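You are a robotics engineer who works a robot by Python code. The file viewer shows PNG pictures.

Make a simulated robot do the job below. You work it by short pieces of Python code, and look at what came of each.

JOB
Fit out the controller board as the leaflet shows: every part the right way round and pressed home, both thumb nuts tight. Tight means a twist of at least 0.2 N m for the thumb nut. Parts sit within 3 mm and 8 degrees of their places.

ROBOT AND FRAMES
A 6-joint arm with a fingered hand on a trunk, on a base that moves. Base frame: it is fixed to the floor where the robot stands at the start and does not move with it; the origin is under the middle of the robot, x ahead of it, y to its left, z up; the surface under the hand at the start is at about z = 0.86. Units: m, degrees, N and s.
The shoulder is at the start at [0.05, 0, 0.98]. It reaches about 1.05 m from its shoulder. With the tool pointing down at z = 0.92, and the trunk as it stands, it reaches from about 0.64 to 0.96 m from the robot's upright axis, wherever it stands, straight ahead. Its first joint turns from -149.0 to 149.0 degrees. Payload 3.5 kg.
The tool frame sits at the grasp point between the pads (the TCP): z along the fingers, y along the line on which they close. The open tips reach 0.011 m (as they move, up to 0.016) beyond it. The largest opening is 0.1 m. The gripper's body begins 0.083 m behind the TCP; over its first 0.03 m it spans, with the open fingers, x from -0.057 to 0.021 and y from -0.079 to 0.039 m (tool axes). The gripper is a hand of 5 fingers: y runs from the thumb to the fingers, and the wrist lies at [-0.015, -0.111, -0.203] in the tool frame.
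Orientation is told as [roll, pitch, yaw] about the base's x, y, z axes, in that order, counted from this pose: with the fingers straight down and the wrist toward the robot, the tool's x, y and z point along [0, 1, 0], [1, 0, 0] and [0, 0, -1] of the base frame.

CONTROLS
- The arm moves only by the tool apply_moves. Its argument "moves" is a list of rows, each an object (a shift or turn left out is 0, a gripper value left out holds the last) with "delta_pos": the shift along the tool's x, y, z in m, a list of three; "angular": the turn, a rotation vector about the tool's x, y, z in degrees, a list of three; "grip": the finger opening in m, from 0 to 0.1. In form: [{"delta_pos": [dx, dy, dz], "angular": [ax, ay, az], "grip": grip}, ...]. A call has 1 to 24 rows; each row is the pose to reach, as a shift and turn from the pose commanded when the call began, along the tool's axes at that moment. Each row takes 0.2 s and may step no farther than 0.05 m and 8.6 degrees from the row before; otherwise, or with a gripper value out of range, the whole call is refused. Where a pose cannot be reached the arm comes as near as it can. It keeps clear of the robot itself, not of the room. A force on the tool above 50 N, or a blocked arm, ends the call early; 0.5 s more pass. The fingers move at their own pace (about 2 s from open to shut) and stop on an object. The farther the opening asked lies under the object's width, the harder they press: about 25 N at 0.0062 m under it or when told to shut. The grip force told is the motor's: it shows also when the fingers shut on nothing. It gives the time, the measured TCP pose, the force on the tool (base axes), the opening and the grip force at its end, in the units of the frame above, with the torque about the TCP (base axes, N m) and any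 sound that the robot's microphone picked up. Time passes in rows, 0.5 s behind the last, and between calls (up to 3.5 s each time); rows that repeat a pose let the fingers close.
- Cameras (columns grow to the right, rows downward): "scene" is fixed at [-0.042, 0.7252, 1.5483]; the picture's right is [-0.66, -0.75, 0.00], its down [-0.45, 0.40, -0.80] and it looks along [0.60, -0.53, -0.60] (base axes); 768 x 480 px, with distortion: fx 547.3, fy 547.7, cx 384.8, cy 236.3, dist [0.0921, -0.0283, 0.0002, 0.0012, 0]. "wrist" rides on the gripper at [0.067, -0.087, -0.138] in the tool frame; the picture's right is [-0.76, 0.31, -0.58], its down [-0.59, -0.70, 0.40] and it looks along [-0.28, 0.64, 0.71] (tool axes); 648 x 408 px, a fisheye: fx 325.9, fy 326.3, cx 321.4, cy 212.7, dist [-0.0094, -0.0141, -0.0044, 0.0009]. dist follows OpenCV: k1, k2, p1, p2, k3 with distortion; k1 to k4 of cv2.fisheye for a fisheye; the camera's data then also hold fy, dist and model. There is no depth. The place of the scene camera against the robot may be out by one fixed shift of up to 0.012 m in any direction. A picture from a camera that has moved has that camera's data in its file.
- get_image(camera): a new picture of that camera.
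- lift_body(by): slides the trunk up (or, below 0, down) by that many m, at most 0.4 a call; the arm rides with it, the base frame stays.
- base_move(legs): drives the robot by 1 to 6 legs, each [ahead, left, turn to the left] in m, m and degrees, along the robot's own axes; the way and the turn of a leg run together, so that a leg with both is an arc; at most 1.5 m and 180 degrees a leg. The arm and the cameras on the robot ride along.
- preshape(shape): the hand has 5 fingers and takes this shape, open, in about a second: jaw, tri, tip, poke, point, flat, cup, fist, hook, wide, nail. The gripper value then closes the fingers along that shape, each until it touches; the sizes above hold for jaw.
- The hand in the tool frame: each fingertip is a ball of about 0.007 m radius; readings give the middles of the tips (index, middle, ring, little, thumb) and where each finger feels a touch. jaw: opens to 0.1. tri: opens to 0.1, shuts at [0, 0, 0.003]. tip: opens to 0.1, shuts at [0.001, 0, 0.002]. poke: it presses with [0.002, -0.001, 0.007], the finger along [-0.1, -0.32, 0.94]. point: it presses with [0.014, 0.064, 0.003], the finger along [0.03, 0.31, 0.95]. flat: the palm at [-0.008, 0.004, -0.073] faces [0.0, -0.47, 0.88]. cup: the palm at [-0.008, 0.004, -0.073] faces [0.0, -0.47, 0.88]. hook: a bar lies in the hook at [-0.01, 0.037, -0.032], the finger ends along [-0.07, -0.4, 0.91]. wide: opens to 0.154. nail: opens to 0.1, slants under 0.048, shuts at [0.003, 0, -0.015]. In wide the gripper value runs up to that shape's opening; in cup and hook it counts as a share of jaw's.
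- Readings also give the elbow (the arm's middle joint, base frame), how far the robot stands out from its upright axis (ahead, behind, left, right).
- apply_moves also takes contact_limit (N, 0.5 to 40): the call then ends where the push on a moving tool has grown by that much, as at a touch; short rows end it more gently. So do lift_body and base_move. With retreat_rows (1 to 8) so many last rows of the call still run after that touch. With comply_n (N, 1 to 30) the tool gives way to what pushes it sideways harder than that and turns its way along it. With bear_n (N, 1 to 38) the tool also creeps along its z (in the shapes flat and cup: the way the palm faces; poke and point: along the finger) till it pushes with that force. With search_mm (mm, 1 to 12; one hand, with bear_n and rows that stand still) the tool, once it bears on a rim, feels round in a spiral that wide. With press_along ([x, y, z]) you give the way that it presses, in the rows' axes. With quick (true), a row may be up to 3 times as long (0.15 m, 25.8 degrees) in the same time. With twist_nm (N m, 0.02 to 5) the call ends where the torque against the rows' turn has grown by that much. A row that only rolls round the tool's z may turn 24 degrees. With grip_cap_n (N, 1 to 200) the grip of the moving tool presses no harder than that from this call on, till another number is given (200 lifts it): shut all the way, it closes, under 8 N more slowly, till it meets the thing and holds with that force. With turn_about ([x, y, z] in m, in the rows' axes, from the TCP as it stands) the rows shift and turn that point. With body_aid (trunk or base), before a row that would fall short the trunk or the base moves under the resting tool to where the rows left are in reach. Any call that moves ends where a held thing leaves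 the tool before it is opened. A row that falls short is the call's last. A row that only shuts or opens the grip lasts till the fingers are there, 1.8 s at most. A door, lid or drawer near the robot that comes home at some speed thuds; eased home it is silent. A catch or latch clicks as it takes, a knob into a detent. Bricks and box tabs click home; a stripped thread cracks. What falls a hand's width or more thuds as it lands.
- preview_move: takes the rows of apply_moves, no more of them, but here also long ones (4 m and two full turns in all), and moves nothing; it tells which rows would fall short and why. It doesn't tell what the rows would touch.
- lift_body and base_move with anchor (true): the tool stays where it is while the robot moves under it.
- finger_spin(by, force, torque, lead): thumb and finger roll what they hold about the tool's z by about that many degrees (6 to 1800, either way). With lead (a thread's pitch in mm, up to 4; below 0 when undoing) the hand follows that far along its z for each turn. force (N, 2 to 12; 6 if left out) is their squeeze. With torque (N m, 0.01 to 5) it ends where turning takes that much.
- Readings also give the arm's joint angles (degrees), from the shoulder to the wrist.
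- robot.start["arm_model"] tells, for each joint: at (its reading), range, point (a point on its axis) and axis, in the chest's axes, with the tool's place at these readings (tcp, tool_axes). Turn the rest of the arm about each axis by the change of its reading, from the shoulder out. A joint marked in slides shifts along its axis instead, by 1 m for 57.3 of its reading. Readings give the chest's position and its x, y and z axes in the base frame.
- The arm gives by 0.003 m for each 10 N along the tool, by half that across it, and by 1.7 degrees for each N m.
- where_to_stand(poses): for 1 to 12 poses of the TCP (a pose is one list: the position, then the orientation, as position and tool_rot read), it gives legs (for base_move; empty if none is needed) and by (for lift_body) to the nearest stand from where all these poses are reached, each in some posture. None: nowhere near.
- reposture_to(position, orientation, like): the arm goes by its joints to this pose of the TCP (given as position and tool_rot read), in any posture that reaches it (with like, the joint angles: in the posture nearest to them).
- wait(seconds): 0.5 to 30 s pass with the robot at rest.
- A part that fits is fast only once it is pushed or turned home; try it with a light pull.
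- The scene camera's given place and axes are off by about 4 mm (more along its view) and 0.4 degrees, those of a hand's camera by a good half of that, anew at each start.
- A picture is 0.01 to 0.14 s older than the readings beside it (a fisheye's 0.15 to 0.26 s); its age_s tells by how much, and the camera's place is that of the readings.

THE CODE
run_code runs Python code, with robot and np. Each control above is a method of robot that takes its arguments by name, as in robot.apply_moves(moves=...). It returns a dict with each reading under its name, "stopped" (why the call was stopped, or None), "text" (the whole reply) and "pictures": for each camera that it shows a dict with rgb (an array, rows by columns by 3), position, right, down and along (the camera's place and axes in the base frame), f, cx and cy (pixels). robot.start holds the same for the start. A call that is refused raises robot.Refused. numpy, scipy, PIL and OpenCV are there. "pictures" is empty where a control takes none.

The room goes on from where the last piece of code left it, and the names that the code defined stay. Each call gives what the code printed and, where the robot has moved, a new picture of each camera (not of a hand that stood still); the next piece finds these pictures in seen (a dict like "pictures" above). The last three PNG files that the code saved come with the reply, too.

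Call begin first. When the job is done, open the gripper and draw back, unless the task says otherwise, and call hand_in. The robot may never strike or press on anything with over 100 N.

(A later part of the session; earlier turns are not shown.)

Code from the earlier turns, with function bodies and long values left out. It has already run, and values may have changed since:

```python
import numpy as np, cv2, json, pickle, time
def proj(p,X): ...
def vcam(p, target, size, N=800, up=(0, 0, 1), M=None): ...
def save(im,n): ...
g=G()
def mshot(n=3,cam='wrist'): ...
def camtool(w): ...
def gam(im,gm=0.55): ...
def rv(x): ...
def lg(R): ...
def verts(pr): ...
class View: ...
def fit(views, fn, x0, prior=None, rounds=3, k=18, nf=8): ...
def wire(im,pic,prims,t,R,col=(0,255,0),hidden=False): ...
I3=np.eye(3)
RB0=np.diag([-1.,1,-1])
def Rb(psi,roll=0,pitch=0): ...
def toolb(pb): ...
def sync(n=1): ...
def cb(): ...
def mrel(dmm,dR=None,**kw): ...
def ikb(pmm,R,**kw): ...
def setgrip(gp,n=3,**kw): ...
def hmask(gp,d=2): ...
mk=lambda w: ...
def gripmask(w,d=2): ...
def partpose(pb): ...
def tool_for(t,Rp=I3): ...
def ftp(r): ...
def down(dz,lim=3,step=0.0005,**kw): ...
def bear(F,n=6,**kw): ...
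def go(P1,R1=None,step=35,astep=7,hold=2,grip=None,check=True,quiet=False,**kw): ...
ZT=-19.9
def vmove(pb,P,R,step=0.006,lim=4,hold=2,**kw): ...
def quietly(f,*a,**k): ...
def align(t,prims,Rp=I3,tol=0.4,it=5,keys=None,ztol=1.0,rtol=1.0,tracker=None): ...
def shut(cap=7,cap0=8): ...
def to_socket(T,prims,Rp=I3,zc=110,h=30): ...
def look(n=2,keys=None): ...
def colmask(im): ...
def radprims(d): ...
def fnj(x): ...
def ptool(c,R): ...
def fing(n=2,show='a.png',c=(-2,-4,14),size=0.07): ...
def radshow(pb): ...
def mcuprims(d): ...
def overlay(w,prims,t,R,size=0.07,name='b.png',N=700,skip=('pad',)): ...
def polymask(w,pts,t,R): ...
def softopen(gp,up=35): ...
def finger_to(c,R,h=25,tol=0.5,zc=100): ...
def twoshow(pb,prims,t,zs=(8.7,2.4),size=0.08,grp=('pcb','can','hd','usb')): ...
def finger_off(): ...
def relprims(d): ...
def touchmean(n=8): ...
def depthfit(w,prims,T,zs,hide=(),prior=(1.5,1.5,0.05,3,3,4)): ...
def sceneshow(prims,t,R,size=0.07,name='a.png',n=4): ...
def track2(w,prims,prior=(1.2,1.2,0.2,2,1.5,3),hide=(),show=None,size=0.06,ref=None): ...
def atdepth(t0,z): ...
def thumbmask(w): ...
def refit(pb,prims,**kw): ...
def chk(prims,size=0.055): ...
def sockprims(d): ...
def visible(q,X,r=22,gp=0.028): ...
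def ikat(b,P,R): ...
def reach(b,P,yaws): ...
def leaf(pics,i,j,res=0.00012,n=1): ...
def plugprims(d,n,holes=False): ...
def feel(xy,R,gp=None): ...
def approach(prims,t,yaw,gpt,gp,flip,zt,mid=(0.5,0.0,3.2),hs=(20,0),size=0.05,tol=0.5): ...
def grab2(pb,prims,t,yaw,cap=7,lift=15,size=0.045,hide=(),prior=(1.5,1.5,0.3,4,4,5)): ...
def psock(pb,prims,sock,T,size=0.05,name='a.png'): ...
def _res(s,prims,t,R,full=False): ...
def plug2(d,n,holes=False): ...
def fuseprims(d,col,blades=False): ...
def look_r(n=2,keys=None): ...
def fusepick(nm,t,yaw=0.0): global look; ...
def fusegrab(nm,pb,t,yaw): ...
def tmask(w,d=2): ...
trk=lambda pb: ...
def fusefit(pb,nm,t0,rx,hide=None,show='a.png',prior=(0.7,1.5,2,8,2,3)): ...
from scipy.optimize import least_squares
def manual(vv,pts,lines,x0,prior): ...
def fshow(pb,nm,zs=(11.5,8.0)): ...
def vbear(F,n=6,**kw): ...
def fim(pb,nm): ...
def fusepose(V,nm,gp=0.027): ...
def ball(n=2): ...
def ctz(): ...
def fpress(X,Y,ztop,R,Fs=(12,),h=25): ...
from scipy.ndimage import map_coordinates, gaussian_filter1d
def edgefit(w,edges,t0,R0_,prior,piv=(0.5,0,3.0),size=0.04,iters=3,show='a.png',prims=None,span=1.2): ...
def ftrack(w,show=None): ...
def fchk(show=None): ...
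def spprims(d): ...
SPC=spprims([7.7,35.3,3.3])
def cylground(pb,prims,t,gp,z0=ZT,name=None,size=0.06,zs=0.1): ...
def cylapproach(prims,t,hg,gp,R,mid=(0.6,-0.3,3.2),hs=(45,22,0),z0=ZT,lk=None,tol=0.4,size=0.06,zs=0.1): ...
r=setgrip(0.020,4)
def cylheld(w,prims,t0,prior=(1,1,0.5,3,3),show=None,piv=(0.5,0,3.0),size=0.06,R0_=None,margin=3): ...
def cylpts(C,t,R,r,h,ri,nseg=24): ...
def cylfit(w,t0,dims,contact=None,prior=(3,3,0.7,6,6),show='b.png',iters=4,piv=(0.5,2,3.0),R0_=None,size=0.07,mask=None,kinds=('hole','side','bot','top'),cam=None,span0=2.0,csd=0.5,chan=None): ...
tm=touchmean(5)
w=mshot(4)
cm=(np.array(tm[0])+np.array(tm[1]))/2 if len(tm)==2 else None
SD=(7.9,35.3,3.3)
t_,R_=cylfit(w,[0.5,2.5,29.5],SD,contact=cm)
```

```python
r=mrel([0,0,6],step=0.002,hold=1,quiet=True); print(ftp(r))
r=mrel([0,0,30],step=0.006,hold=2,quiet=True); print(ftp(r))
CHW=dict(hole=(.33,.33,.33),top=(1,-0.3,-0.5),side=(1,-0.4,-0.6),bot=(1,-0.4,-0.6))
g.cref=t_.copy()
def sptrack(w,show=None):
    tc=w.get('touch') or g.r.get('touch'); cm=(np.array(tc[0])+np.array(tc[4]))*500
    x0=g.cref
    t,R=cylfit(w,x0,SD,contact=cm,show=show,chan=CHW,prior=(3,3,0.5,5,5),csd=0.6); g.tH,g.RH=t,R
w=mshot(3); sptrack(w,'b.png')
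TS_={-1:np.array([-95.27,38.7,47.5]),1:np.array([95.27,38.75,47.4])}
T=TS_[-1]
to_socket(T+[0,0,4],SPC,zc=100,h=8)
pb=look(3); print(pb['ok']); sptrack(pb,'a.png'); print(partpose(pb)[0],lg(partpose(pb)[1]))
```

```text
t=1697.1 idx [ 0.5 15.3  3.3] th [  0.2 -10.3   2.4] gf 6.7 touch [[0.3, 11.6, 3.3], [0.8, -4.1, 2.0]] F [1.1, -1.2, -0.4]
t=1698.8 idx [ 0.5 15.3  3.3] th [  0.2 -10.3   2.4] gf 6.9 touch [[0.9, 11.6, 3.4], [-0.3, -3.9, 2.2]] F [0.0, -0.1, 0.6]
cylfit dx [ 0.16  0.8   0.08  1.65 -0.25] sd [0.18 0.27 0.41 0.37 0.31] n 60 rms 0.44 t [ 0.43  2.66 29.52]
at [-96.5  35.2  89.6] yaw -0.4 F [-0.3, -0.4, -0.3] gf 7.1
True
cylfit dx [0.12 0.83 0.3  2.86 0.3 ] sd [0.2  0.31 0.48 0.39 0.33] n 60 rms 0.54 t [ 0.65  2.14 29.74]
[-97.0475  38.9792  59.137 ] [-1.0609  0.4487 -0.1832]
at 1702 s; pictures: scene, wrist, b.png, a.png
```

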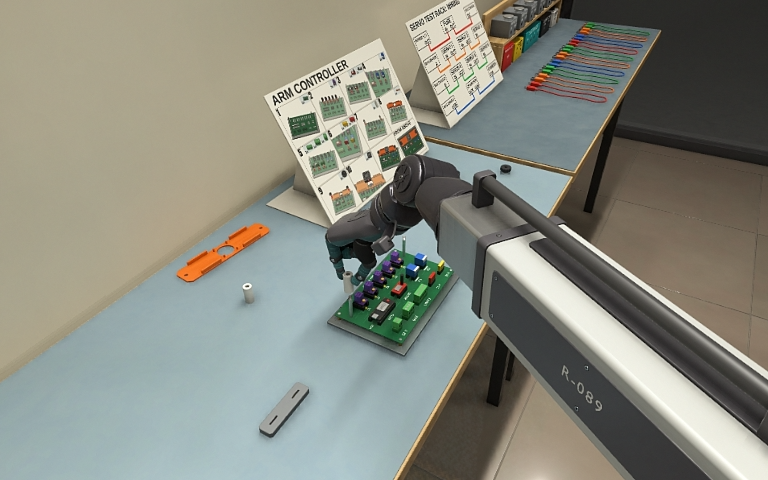

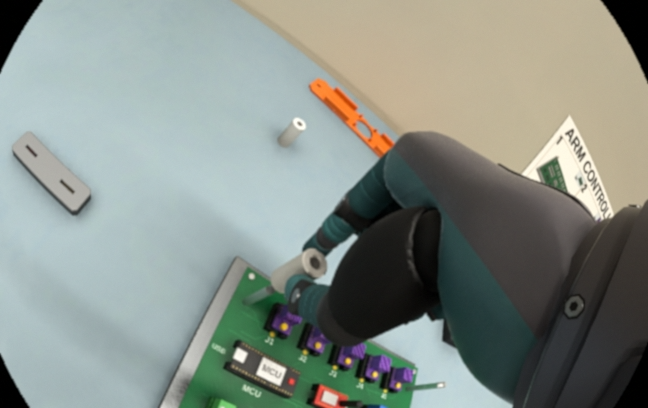

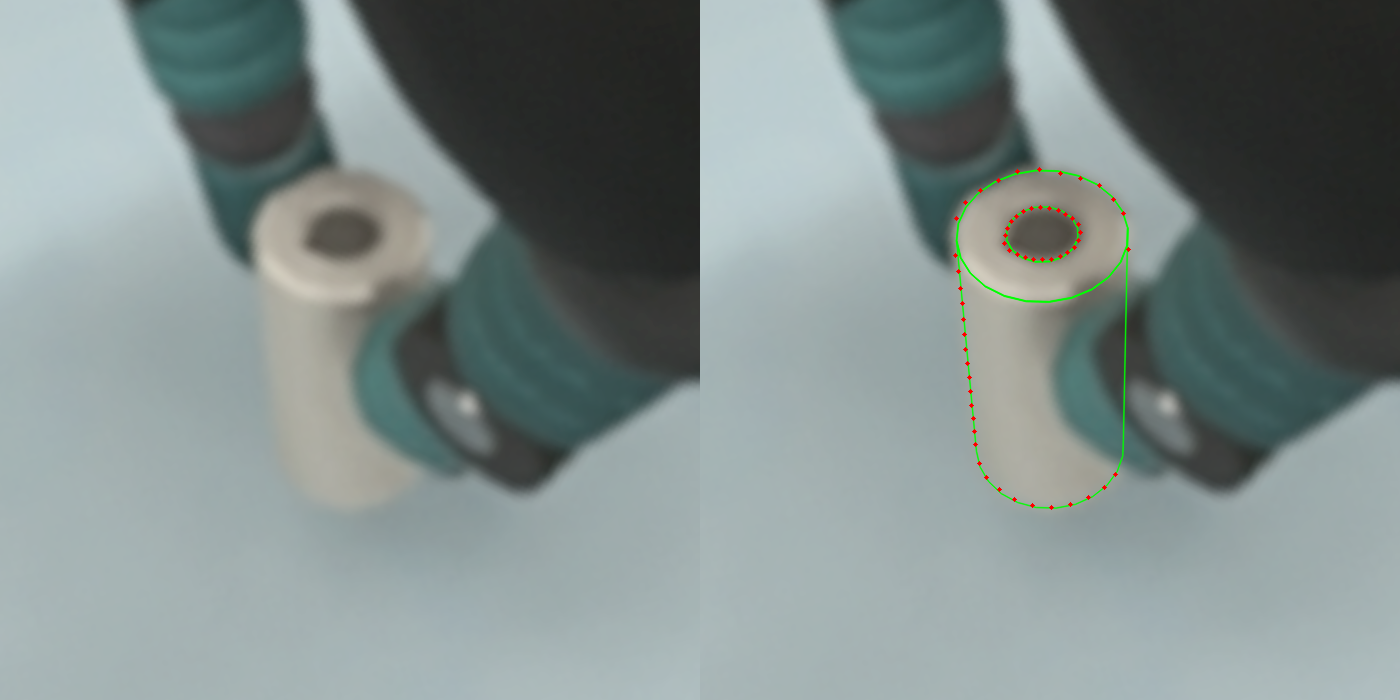

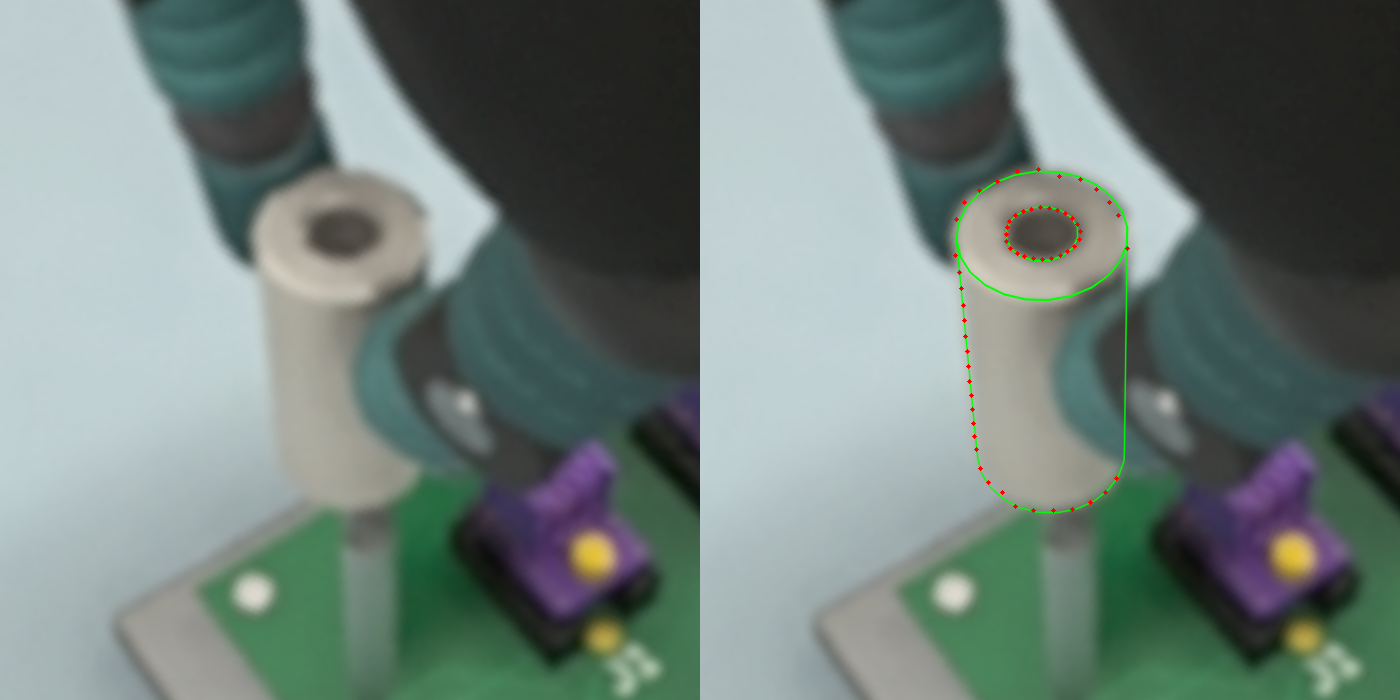

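```python
g.cref=np.array([0.42,2.65,29.5]); g.cR=g.cR; g.cR0=rv([1.65,-0.3,0])@RB0.T
def sptrack(w,show=None):
    t,R=cylfit(w,g.cref,SD,contact=None,show=show,chan=CHW,prior=(1,1,0.05,0.5,0.5),R0_=g.cR0,kinds=('hole','side'),piv=(0.5,3,3),iters=3); g.tH,g.RH=t,R
pb=align(T+[0,0,2.5],SPC,tracker=sptrack,it=5,rtol=1.2,tol=0.35)
sptrack(pb,'b.png')
r=down(8,lim=1.2,step=0.0005); pb=look(2); quietly(sptrack,pb,'a.png'); print(partpose(pb)[0],lg(partpose(pb)[1]))
```

```text
part err [ 1.59 -0.77 -9.39] [-0.1 -0.   0.2] | in hand [ 0.5  2.6 29.5] [ 1.7 -0.1 -0. ]
 part err [-0.55  0.24 -0.22] [-0.1 -0.1  0.2] | in hand [ 0.5  2.6 29.5] [ 1.7 -0.1 -0. ]
 part err [-0.16  0.08  0.58] [-0.  -0.1  0.2] | in hand [ 0.5  2.6 29.5] [ 1.7 -0.1 -0. ]
cylfit dx [-0.03 -0.   -0.    0.06  0.18] sd [0.08 0.11 0.05 0.46 0.36] n 39 rms 0.53 t [ 0.47  2.62 29.5 ]
t=1707.2 idx [ 0.5 15.3  3.3] th [  0.2 -10.3   2.4] gf 7.0 touch [[1.2, 11.8, 3.2], [0.1, -3.5, 1.7]] F [-0.1, 0.1, 0.1] Fb [-0.1 -0.1  0.1] []
[-94.8982  38.716   42.402 ] [ 0.0374  0.1996 -0.1923]
at 1707 s; pictures: scene, wrist, b.png, a.png
```

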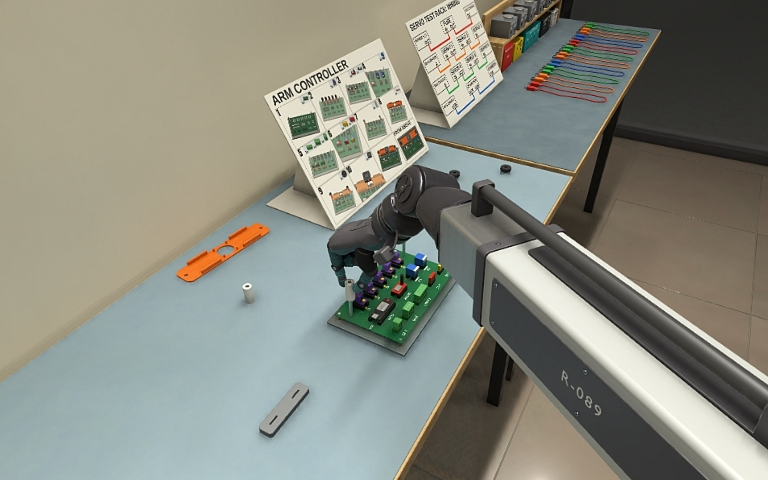

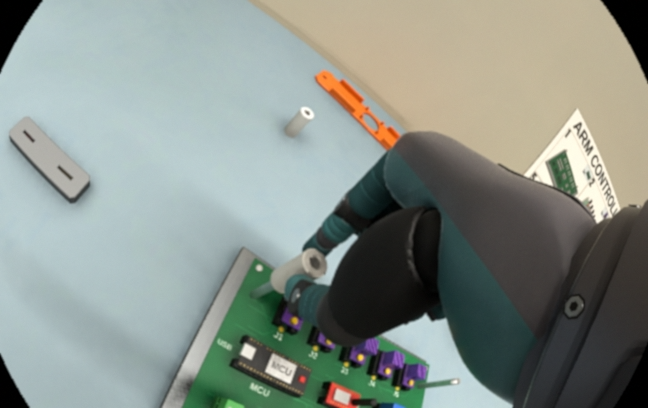

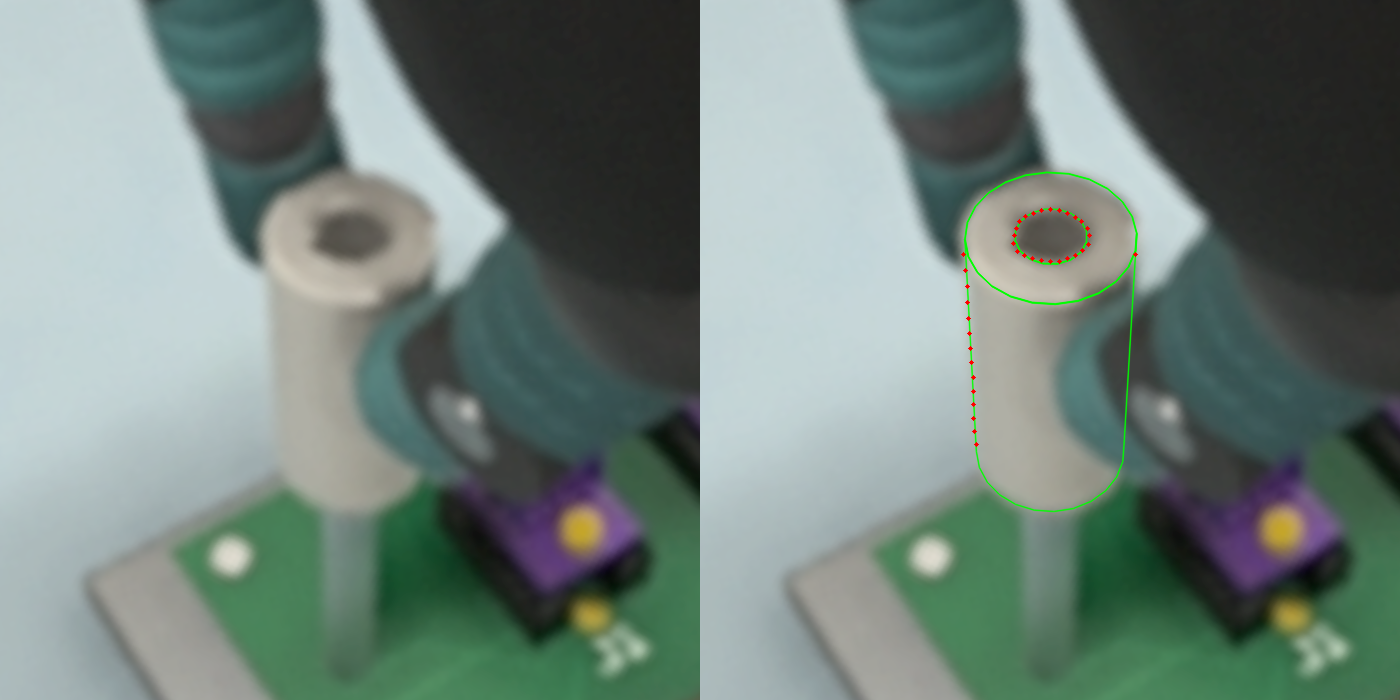

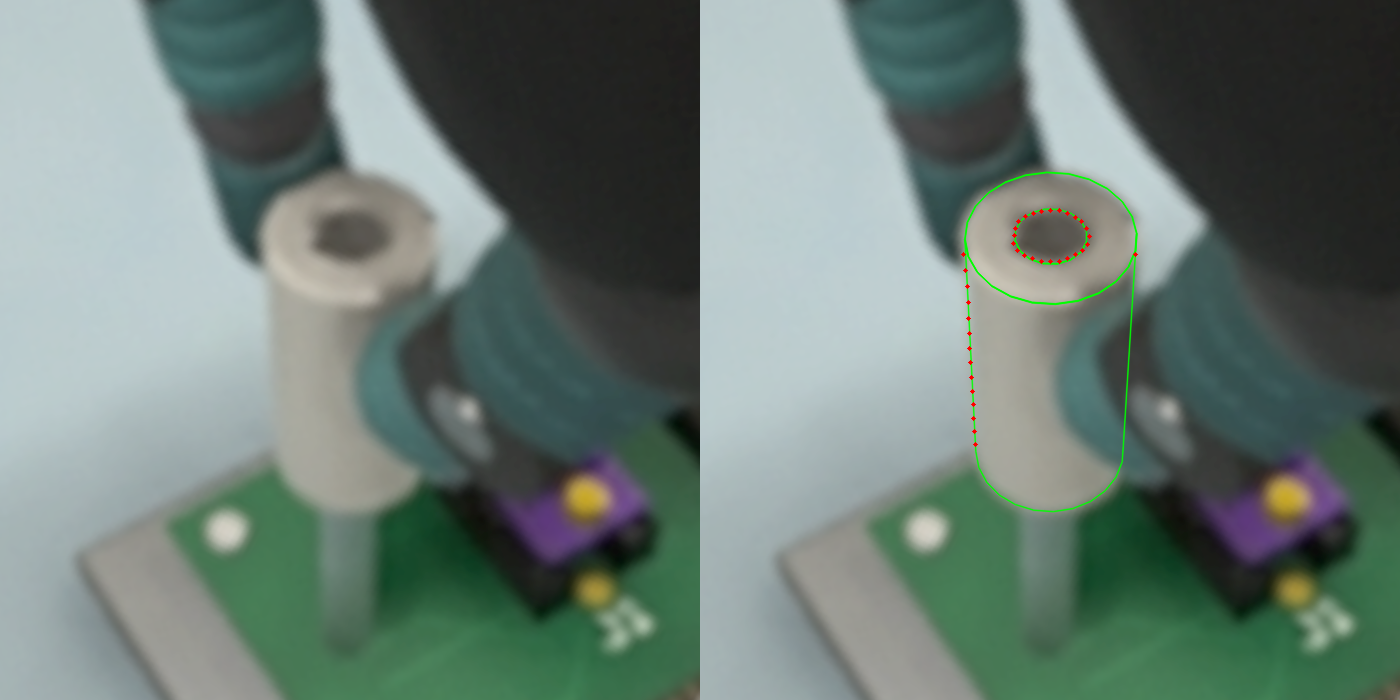

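```python
def spdown(T):
    for z in (30,16,3):
        pb=look(2); quietly(sptrack,pb); tp,Rq=partpose(pb); print(tp.round(2),lg(Rq).round(1),pb['ok'])
        r=mrel([(T[0]-tp[0])*0.8,(T[1]-tp[1])*0.8,z-tp[2]],step=0.001,hold=1,quiet=True,contact_limit=2.5); print(ftp(r),r['stopped'])
        if r['stopped']: return False
    r=down(6,lim=2,step=0.0005); r=bear(3,4)
    pb=look(2); quietly(sptrack,pb,'a.png'); tp,Rq=partpose(pb); print(tp.round(2),lg(Rq).round(1),pb['ok']); return True
spdown(T)
```

```text
[-94.85  38.67  42.42] [-0.   0.1 -0.2] True
t=1710.2 idx [ 0.5 15.3  3.3] th [  0.2 -10.3   2.4] gf 7.2 touch [[0.6, 12.0, 3.3], [-0.5, -3.6, 1.9]] F [0.4, -0.2, 0.7] None
[-95.27  39.18  29.35] [ 0.1  0.1 -0.2] True
t=1713.4 idx [ 0.5 15.3  3.3] th [  0.2 -10.3   2.4] gf 7.2 touch [[0.8, 12.1, 3.1], [-0.4, -4.2, 2.6]] F [1.0, -0.6, -0.4] None
[-95.5   38.83  15.72] [ 0.   0.7 -0.2] True
t=1716.4 idx [ 0.5 15.3  3.3] th [-0.2 -8.7  2. ] gf 6.7 touch [[0.3, 11.7, 2.8], [-0.4, -3.4, 1.6]] F [-1.1, -0.8, 0.6] None
stopped: stopped in row 11: the force on the tool changed by as much as was asked; the commanded po
t=1719.0 idx [ 0.5 15.3  3.3] th [-0.2 -8.7  2. ] gf 7.1 touch [[-1.3, 12.0, 3.0], [-0.1, -3.1, 1.9]] F [-0.8, 0.3, 1.7] Fb [-0.5 -0.7  1.7] []
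bear 3 t=1720.2 idx [ 0.5 15.3  3.3] th [-0.2 -8.7  2. ] gf 6.9 touch [[0.1, 11.8, 3.4], [-0.7, -3.2, 2.2]] F [0.4, -0.7, 3.9] mean [-0.29, -0.09, 2.12] | []
[-95.24  39.59  -1.1 ] [ 0.4  1.1 -0.1] True
at 1720 s; pictures: scene, wrist, a.png
```

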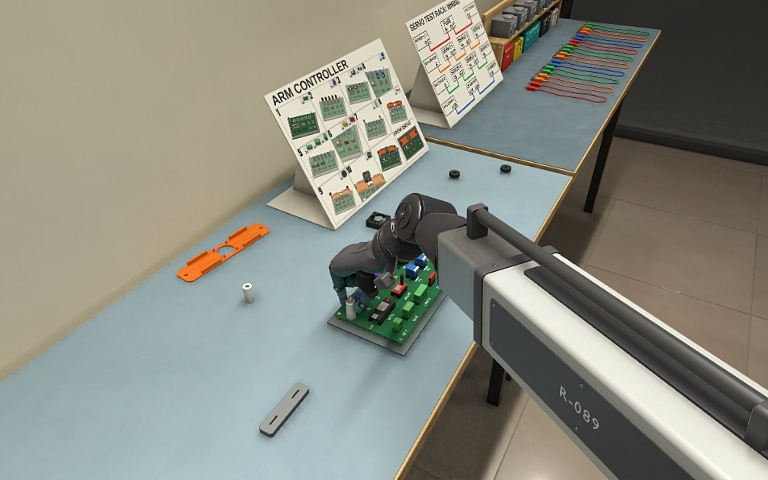

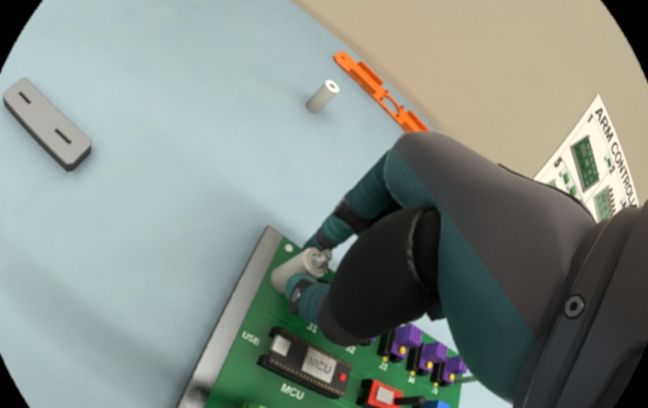

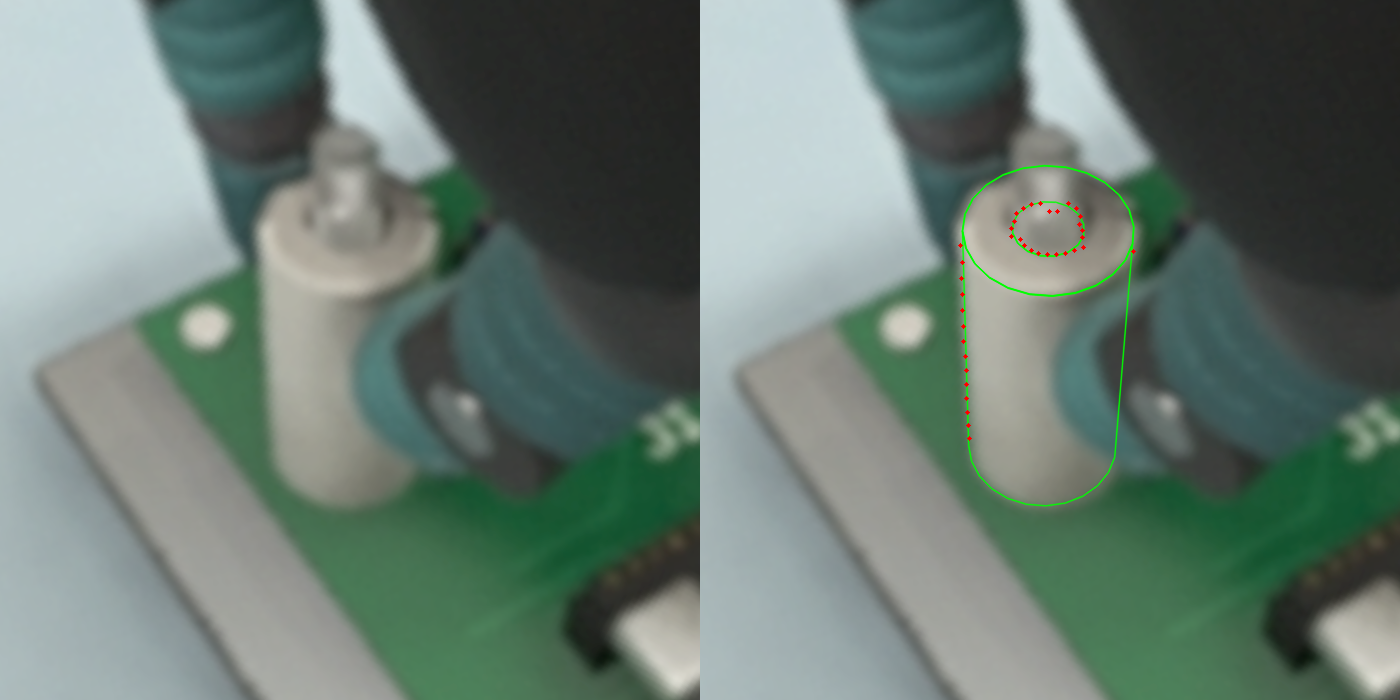

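```python
r=bear(6,5); r=mrel([0,0,1.5],hold=1,quiet=True)
softopen(0.027,up=45); sync(1)
P0,R0_=cb(); go([P0[0],P0[1],90],Rb(0),quiet=True,hold=0)
print(ikb(np.array([-134,231,10.]),Rb(0)))
go([-134,231,80],Rb(0),quiet=True)
pb=look_r(3); v=vcam(pb,[-0.134,0.231,0.0],0.08,500); save(wire(gam(v['rgb'],0.8),v,SPC,np.array([-0.134,0.231,ZT*1e-3]),I3),'a.png')
```

```text
bear 6 t=1721.3 idx [ 0.5 15.3  3.3] th [-0.2 -8.7  2. ] gf 6.6 touch [[-0.4, 12.0, 2.6], [0.6, -3.1, 1.6]] F [-0.8, 0.2, 5.1] mean [-0.57, -0.09, 4.71] | []
t=1726.9 idx [-0.2 19.3  4.6] th [  0.3 -20.6   3.1] gf 0.0 touch None F [-0.1, 0.0, 0.1]
None
{'yaw': -24.1, 'el': -8.3, 'L': 0.715, 'bend': 48.9, 'ok': True}
at 1733 s; pictures: scene, wrist, a.png
```

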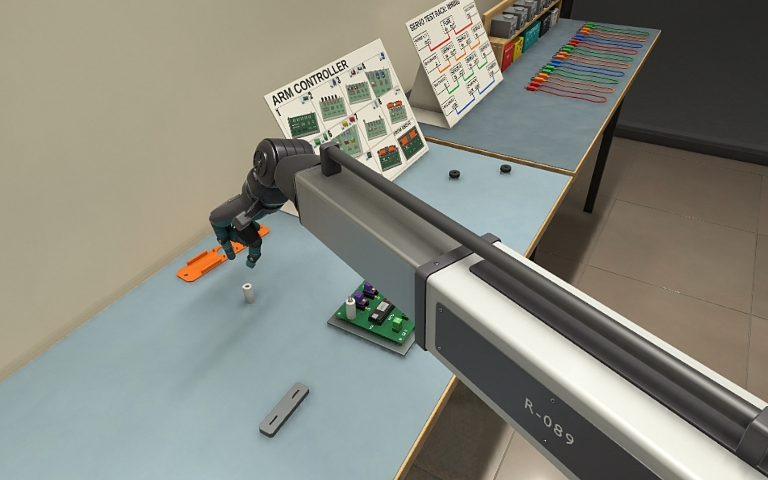

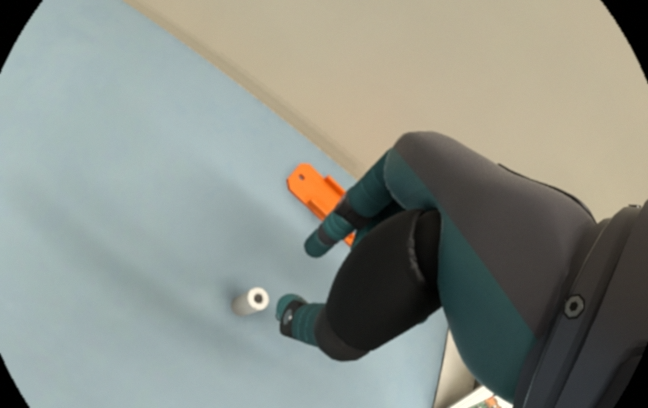

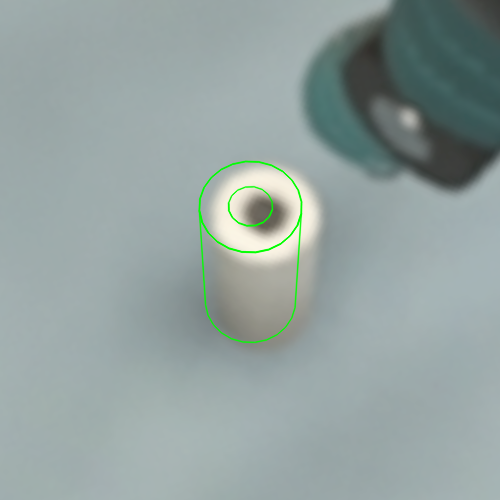

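```python
SPC=spprims(SD)
zt=feel([-185,215],Rb(0)); mrel([0,0,40],step=0.01,quiet=True,hold=0); sync(1)
pb,t=cylapproach(SPC,[-132.7,229],26,0.027,Rb(0),mid=(0.6,1.5,3.2),z0=zt,hs=(50,22,0))
```

```text
stopped: stopped in row 14: the force on the tool changed by as much as was asked; the commanded po
t=1738.1 idx [-0.2 19.3  4.6] th [  0.3 -20.6   3.1] gf 0.0 touch [None, [4.7, -24.1, 11.8]] F [0.1, 0.7, 0.7] Fb [-0.6  0.3  0.7] []
bear 1.5 t=1739.4 idx [-0.2 19.3  4.6] th [  0.3 -20.6   3.1] gf 0.1 touch [None, [3.4, -23.1, 12.1]] F [0.2, -0.6, 2.1] mean [-0.18, -0.32, 1.39] | []
table at -20.85 [[0.0034, -0.0231, 0.0121]]
cyl [-132.64  228.99  -20.82] [0.06 0.07 0.1 ] [2.5] reading
cyl [-133.84  229.15  -20.85] [0.07 0.08 0.1 ] [2.8] reading
cyl [-132.38  230.32  -20.91] [0.08 0.09 0.1 ] [4.2] reading
cyl [-133.5   230.33  -20.96] [0.08 0.1  0.1 ] [4.5] reading
cyl [-132.67  230.17  -20.95] [0.08 0.1  0.1 ] [4.] reading
cyl [-132.67  230.17  -20.95] [0.08 0.1  0.1 ] [4.] reading
in tool [ 0.61  1.32 29.11] t=1748.9 idx [-0.2 19.3  4.6] th [ -0.6 -21.5   3.3] gf 0.0 touch None F [0.1, 0.2, 0.4]
at 1749 s; pictures: scene, wrist, a.png
```

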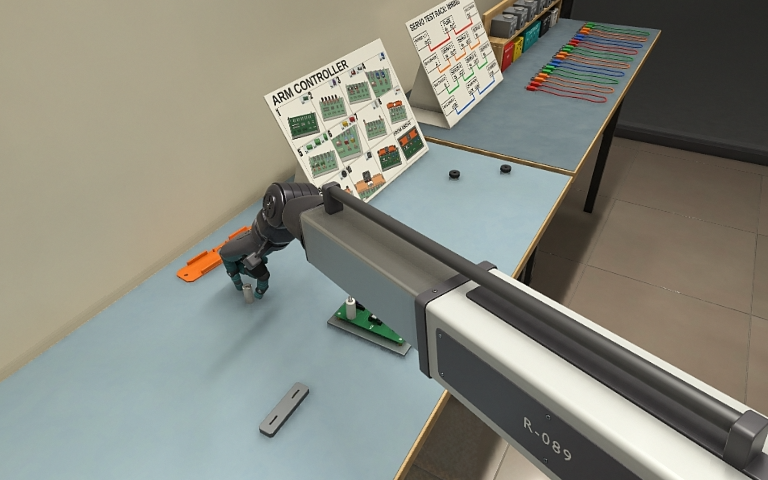

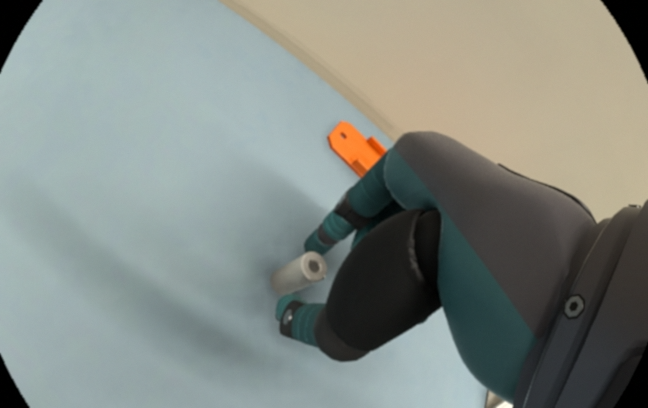

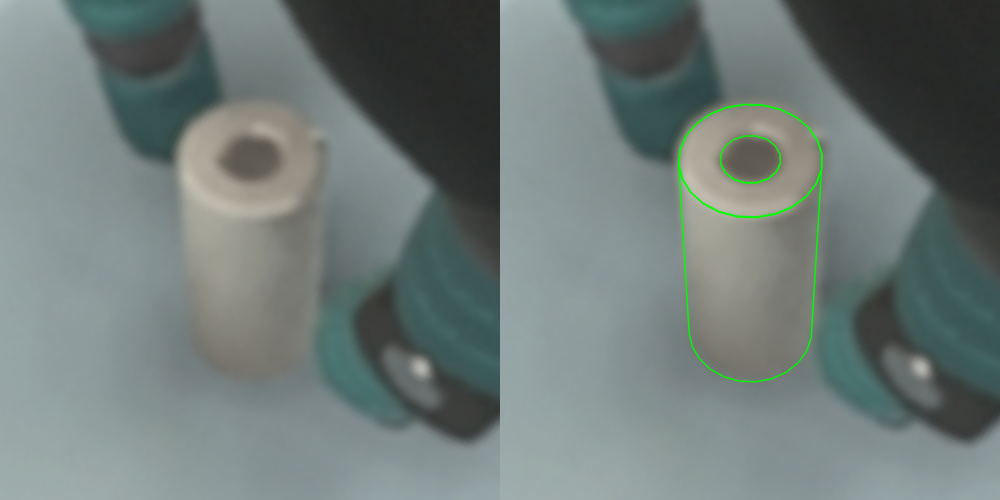

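```python
r=setgrip(0.021,4); print(ftp(r))
shut(7)
r=mrel([0,0,6],step=0.002,hold=1,quiet=True); print(ftp(r))
r=mrel([0,0,30],step=0.006,hold=2,quiet=True); print(ftp(r))
tm=touchmean(5); w=mshot(4); cm=tm.mean(0)
t_,R_=cylfit(w,[0.5,cm[1]-0.5,29.1],SD,contact=cm,prior=(3,3,0.5,6,6))
```

```text
t=1750.1 idx [ 0.2 17.6  3.4] th [  0.1 -19.7   2.8] gf 0.1 touch None F [-0.2, -0.5, 0.6]
t=1752.0 idx [ 0.8 13.5  2.8] th [  0.1 -11.    2.2] gf 8.3 touch [[1.1, 9.9, 3.1], [0.4, -5.9, 2.5]] F [0.2, 0.2, 0.5]
t=1752.9 idx [ 1.1 15.4  2.4] th [  0.7 -10.1   2.7] gf 6.4 touch [[0.6, 11.2, 3.0], [1.1, -4.8, 1.8]] F [-0.3, -0.7, 0.0]
t=1754.1 idx [-0.3 16.7  2.8] th [ -0.1 -10.5   2.7] gf 6.6 touch [[-0.6, 11.3, 3.6], [-0.1, -4.0, 1.9]] F [-0.2, 0.2, -0.5]
t=1755.8 idx [-0.3 16.7  2.8] th [ -0.1 -10.5   2.7] gf 7.1 touch [[-0.2, 11.3, 2.7], [-0.4, -3.4, 2.0]] F [0.4, -0.3, -0.6]
touch [[0.18, 10.96, 2.94], [-0.12, -3.94, 2.18]] sd 0.43 mid [0.03 3.51 2.56] tips mid [-0.2   3.1   2.75]
cylfit dx [-0.18  0.69 -0.35  3.18  0.03] sd [0.19 0.28 0.44 0.39 0.31] n 60 rms 0.37 t [ 0.34  2.25 28.76]
at 1758 s; pictures: scene, wrist, b.png
```

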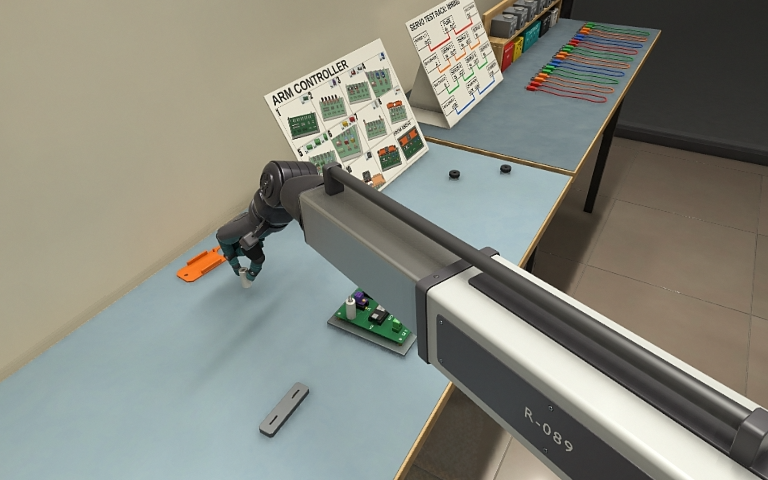

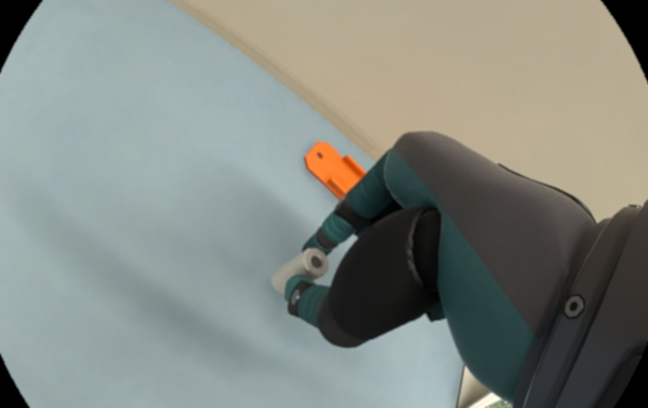

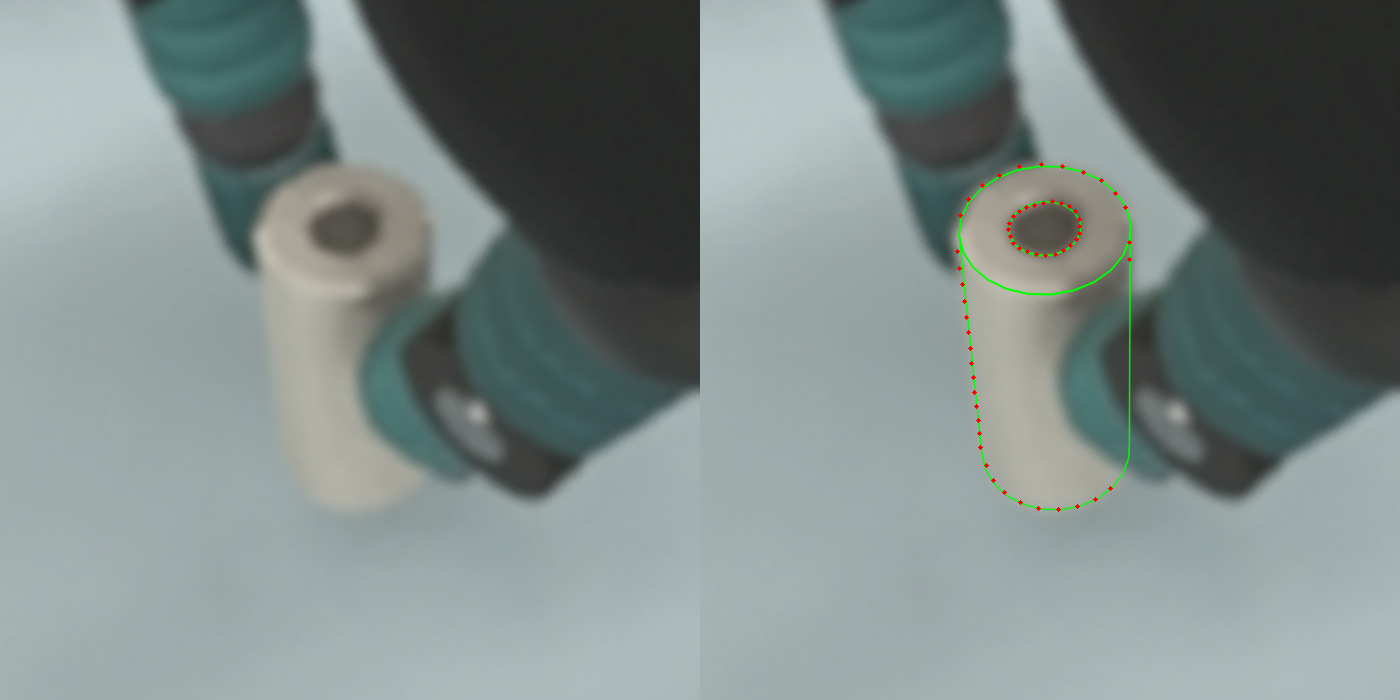

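```python
g.cref=t_.copy(); g.cR0=R_.copy(); g.tH,g.RH=t_.copy(),R_.copy()
T=TS_[1]; print(ikb(*tool_for(T+[0,0,12])),ikb(*tool_for([T[0],T[1],0])))
P0,R0_=cb(); go([P0[0],P0[1],105],R0_,quiet=True,hold=0); go([-20,90,105],R0_,quiet=True,hold=0)
to_socket(T+[0,0,4],SPC,zc=105,h=8)
pb=align(T+[0,0,2.5],SPC,tracker=sptrack,it=6,rtol=1.2,tol=0.35)
sptrack(pb,'b.png')
r=down(8,lim=1.2,step=0.0005); pb=look(2); quietly(sptrack,pb,'a.png'); print(partpose(pb)[0],lg(partpose(pb)[1]))
```

```text
{'yaw': -49.9, 'el': -2.5, 'L': 0.68, 'bend': 63.4, 'ok': True} {'yaw': -49.9, 'el': -7.5, 'L': 0.685, 'bend': 59.3, 'ok': True}
resync [-3.9  1.4  0.3]
at [95.3 34.7 87.3] yaw -0.5 F [0.3, 0.0, 1.1] gf 7.4
 part err [-2.41  0.26 -9.85] [-0.1 -0.4  0.3] | in hand [ 1.1  0.2 28.8] [ 3.1  0.5 -0. ]
 part err [ 1.08 -0.89 -0.18] [-0.3 -1.   0.3] | in hand [ 2.1  0.5 28.8] [ 2.9  1.2 -0. ]
 part err [-0.57 -2.06 -0.11] [-0.3 -0.1  0.3] | in hand [ 1.   2.5 28.8] [ 2.9  0.3 -0. ]
 part err [-0.48  0.93  0.  ] [-0.2 -0.4  0.3] | in hand [ 1.2  1.7 28.8] [ 2.9  0.5 -0. ]
 part err [0.09 0.02 0.01] [-0.2 -0.4  0.3] | in hand [ 1.2  1.7 28.8] [ 2.9  0.5 -0. ]
cylfit dx [ 0.6  -0.68 -0.   -0.24  0.51] sd [0.09 0.12 0.05 0.53 0.42] n 39 rms 0.41 t [ 1.17  1.68 28.76]
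t=1772.0 idx [-0.6 15.5  2.7] th [ -0.2 -10.2   1.7] gf 7.1 touch [[0.3, 11.4, 2.0], [0.7, -5.2, 2.2]] F [0.2, -0.2, -0.7] Fb [ 0.3  0.1 -0.7] []
[95.6264 38.6124 42.2919] [ 0.1048  0.2292 -0.3219]
at 1772 s; pictures: scene, wrist, b.png, a.png
```

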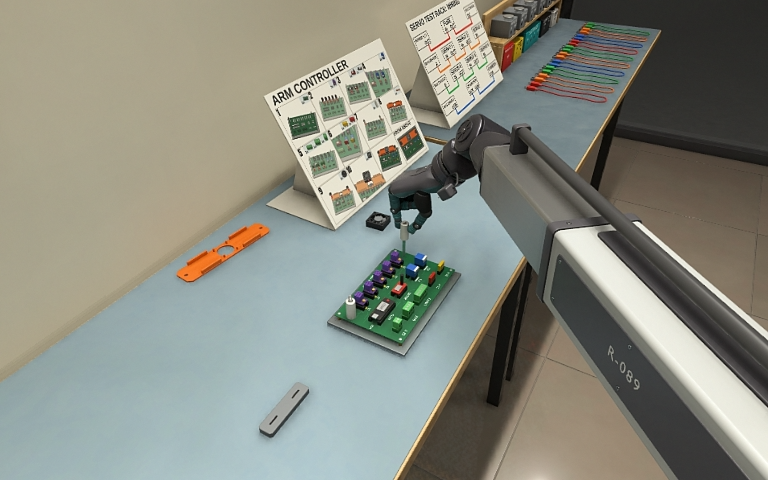

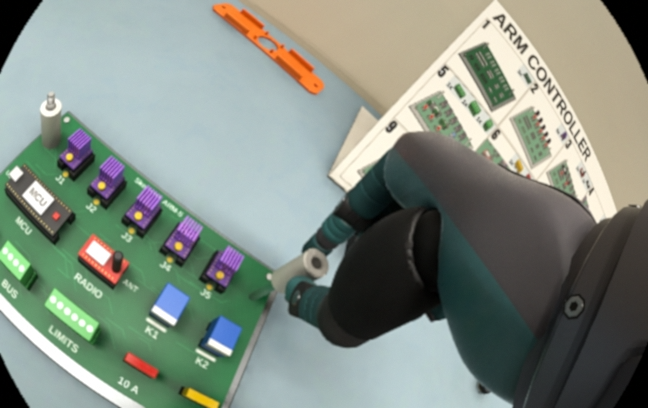

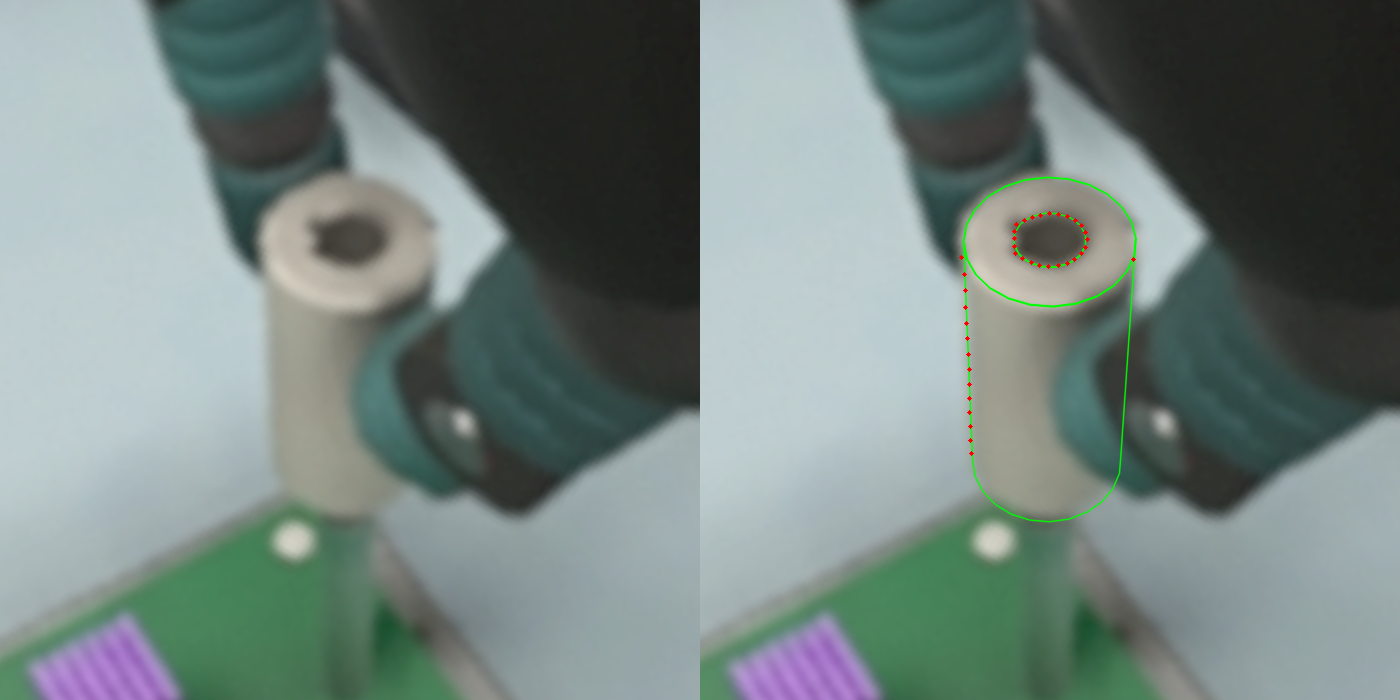

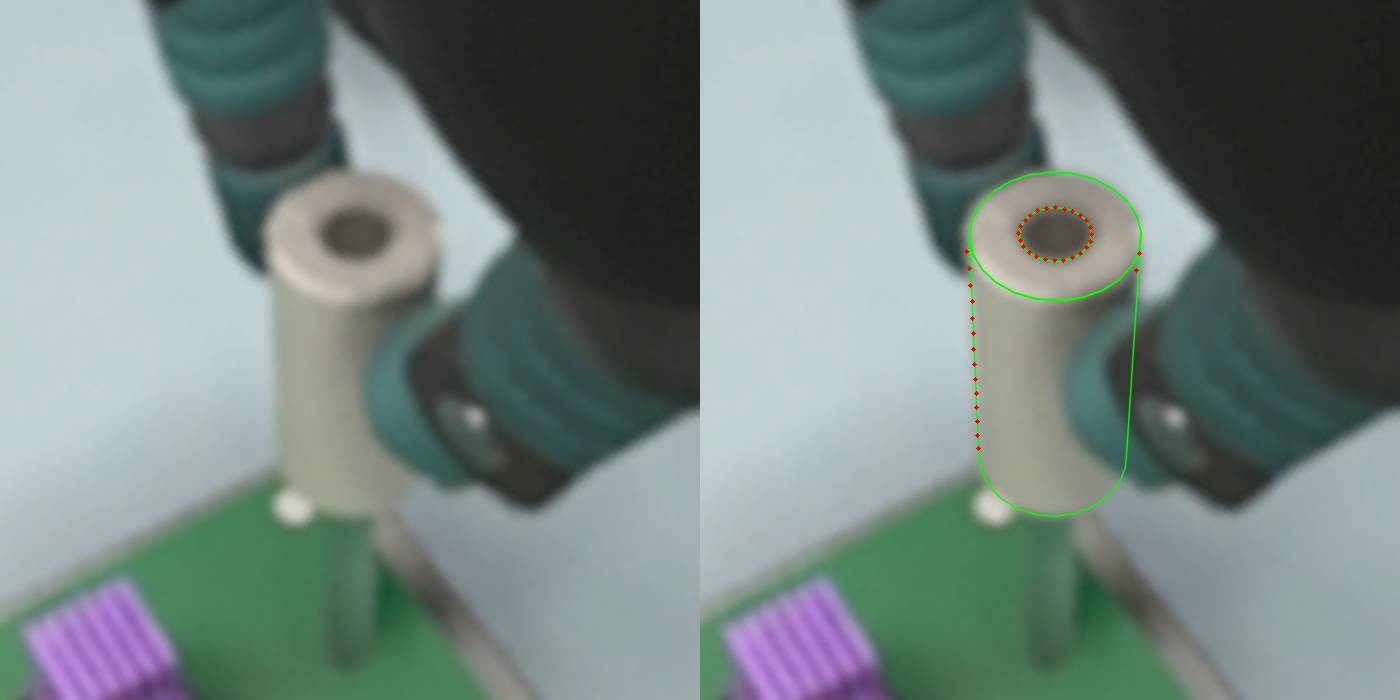

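```python
ok=spdown(T)
if ok:
    r=bear(6,5); r=mrel([0,0,1.5],hold=1,quiet=True)
    softopen(0.025,up=45); sync(1)
```

```text
[95.61 38.63 42.3 ] [ 0.1  0.3 -0.3] True
t=1775.0 idx [-0.6 15.5  2.7] th [ 1.  -9.7  2.2] gf 7.2 touch [[0.3, 10.8, 2.5], [0.1, -4.6, 1.1]] F [-0.1, 0.0, -0.2] None
[95.09 39.31 30.16] [ 0.3  0.3 -0.3] True
t=1778.4 idx [-0.6 15.5  2.7] th [ 1.  -9.7  2.2] gf 7.7 touch [[0.5, 10.7, 2.8], [-0.1, -3.7, 1.0]] F [0.6, -0.3, 0.4] None
[94.85 38.98 15.1 ] [ 0.5  0.1 -0.3] True
t=1781.4 idx [-0.6 15.5  2.7] th [  0.3 -10.9   2. ] gf 7.5 touch [[-0.4, 12.0, 3.1], [-0.1, -4.2, 1.6]] F [1.8, 2.1, 1.7] None
stopped: stopped in row 10: the force on the tool changed by as much as was asked; the commanded po
t=1784.0 idx [-0.6 15.5  2.7] th [  0.3 -10.9   2. ] gf 6.6 touch [[0.2, 10.6, 2.5], [-0.2, -4.2, 1.9]] F [-0.4, 0.0, 1.0] Fb [-0.1 -0.4  1. ] []
bear 3 t=1785.0 idx [-0.6 15.5  2.7] th [  0.3 -10.9   2. ] gf 7.0 touch [[-0.3, 11.4, 3.2], [-0.1, -3.6, 2.7]] F [-0.1, -0.2, 4.2] mean [-0.02, -0.07, 2.01] | []
[95.31 38.82 -0.95] [-0.1  0.3 -0.3] True
bear 6 t=1786.5 idx [-0.6 15.5  2.7] th [  0.3 -10.9   2. ] gf 6.8 touch [[0.1, 10.5, 2.9], [-0.2, -4.5, 2.9]] F [-0.1, 0.2, 4.9] mean [0.33, -0.48, 5.02] | []
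t=1791.6 idx [-0.2 19.8  3.3] th [ -0.5 -20.3   3.4] gf 0.0 touch None F [-0.2, 0.9, 0.3]
None
at 1794 s; pictures: scene, wrist, a.png
```

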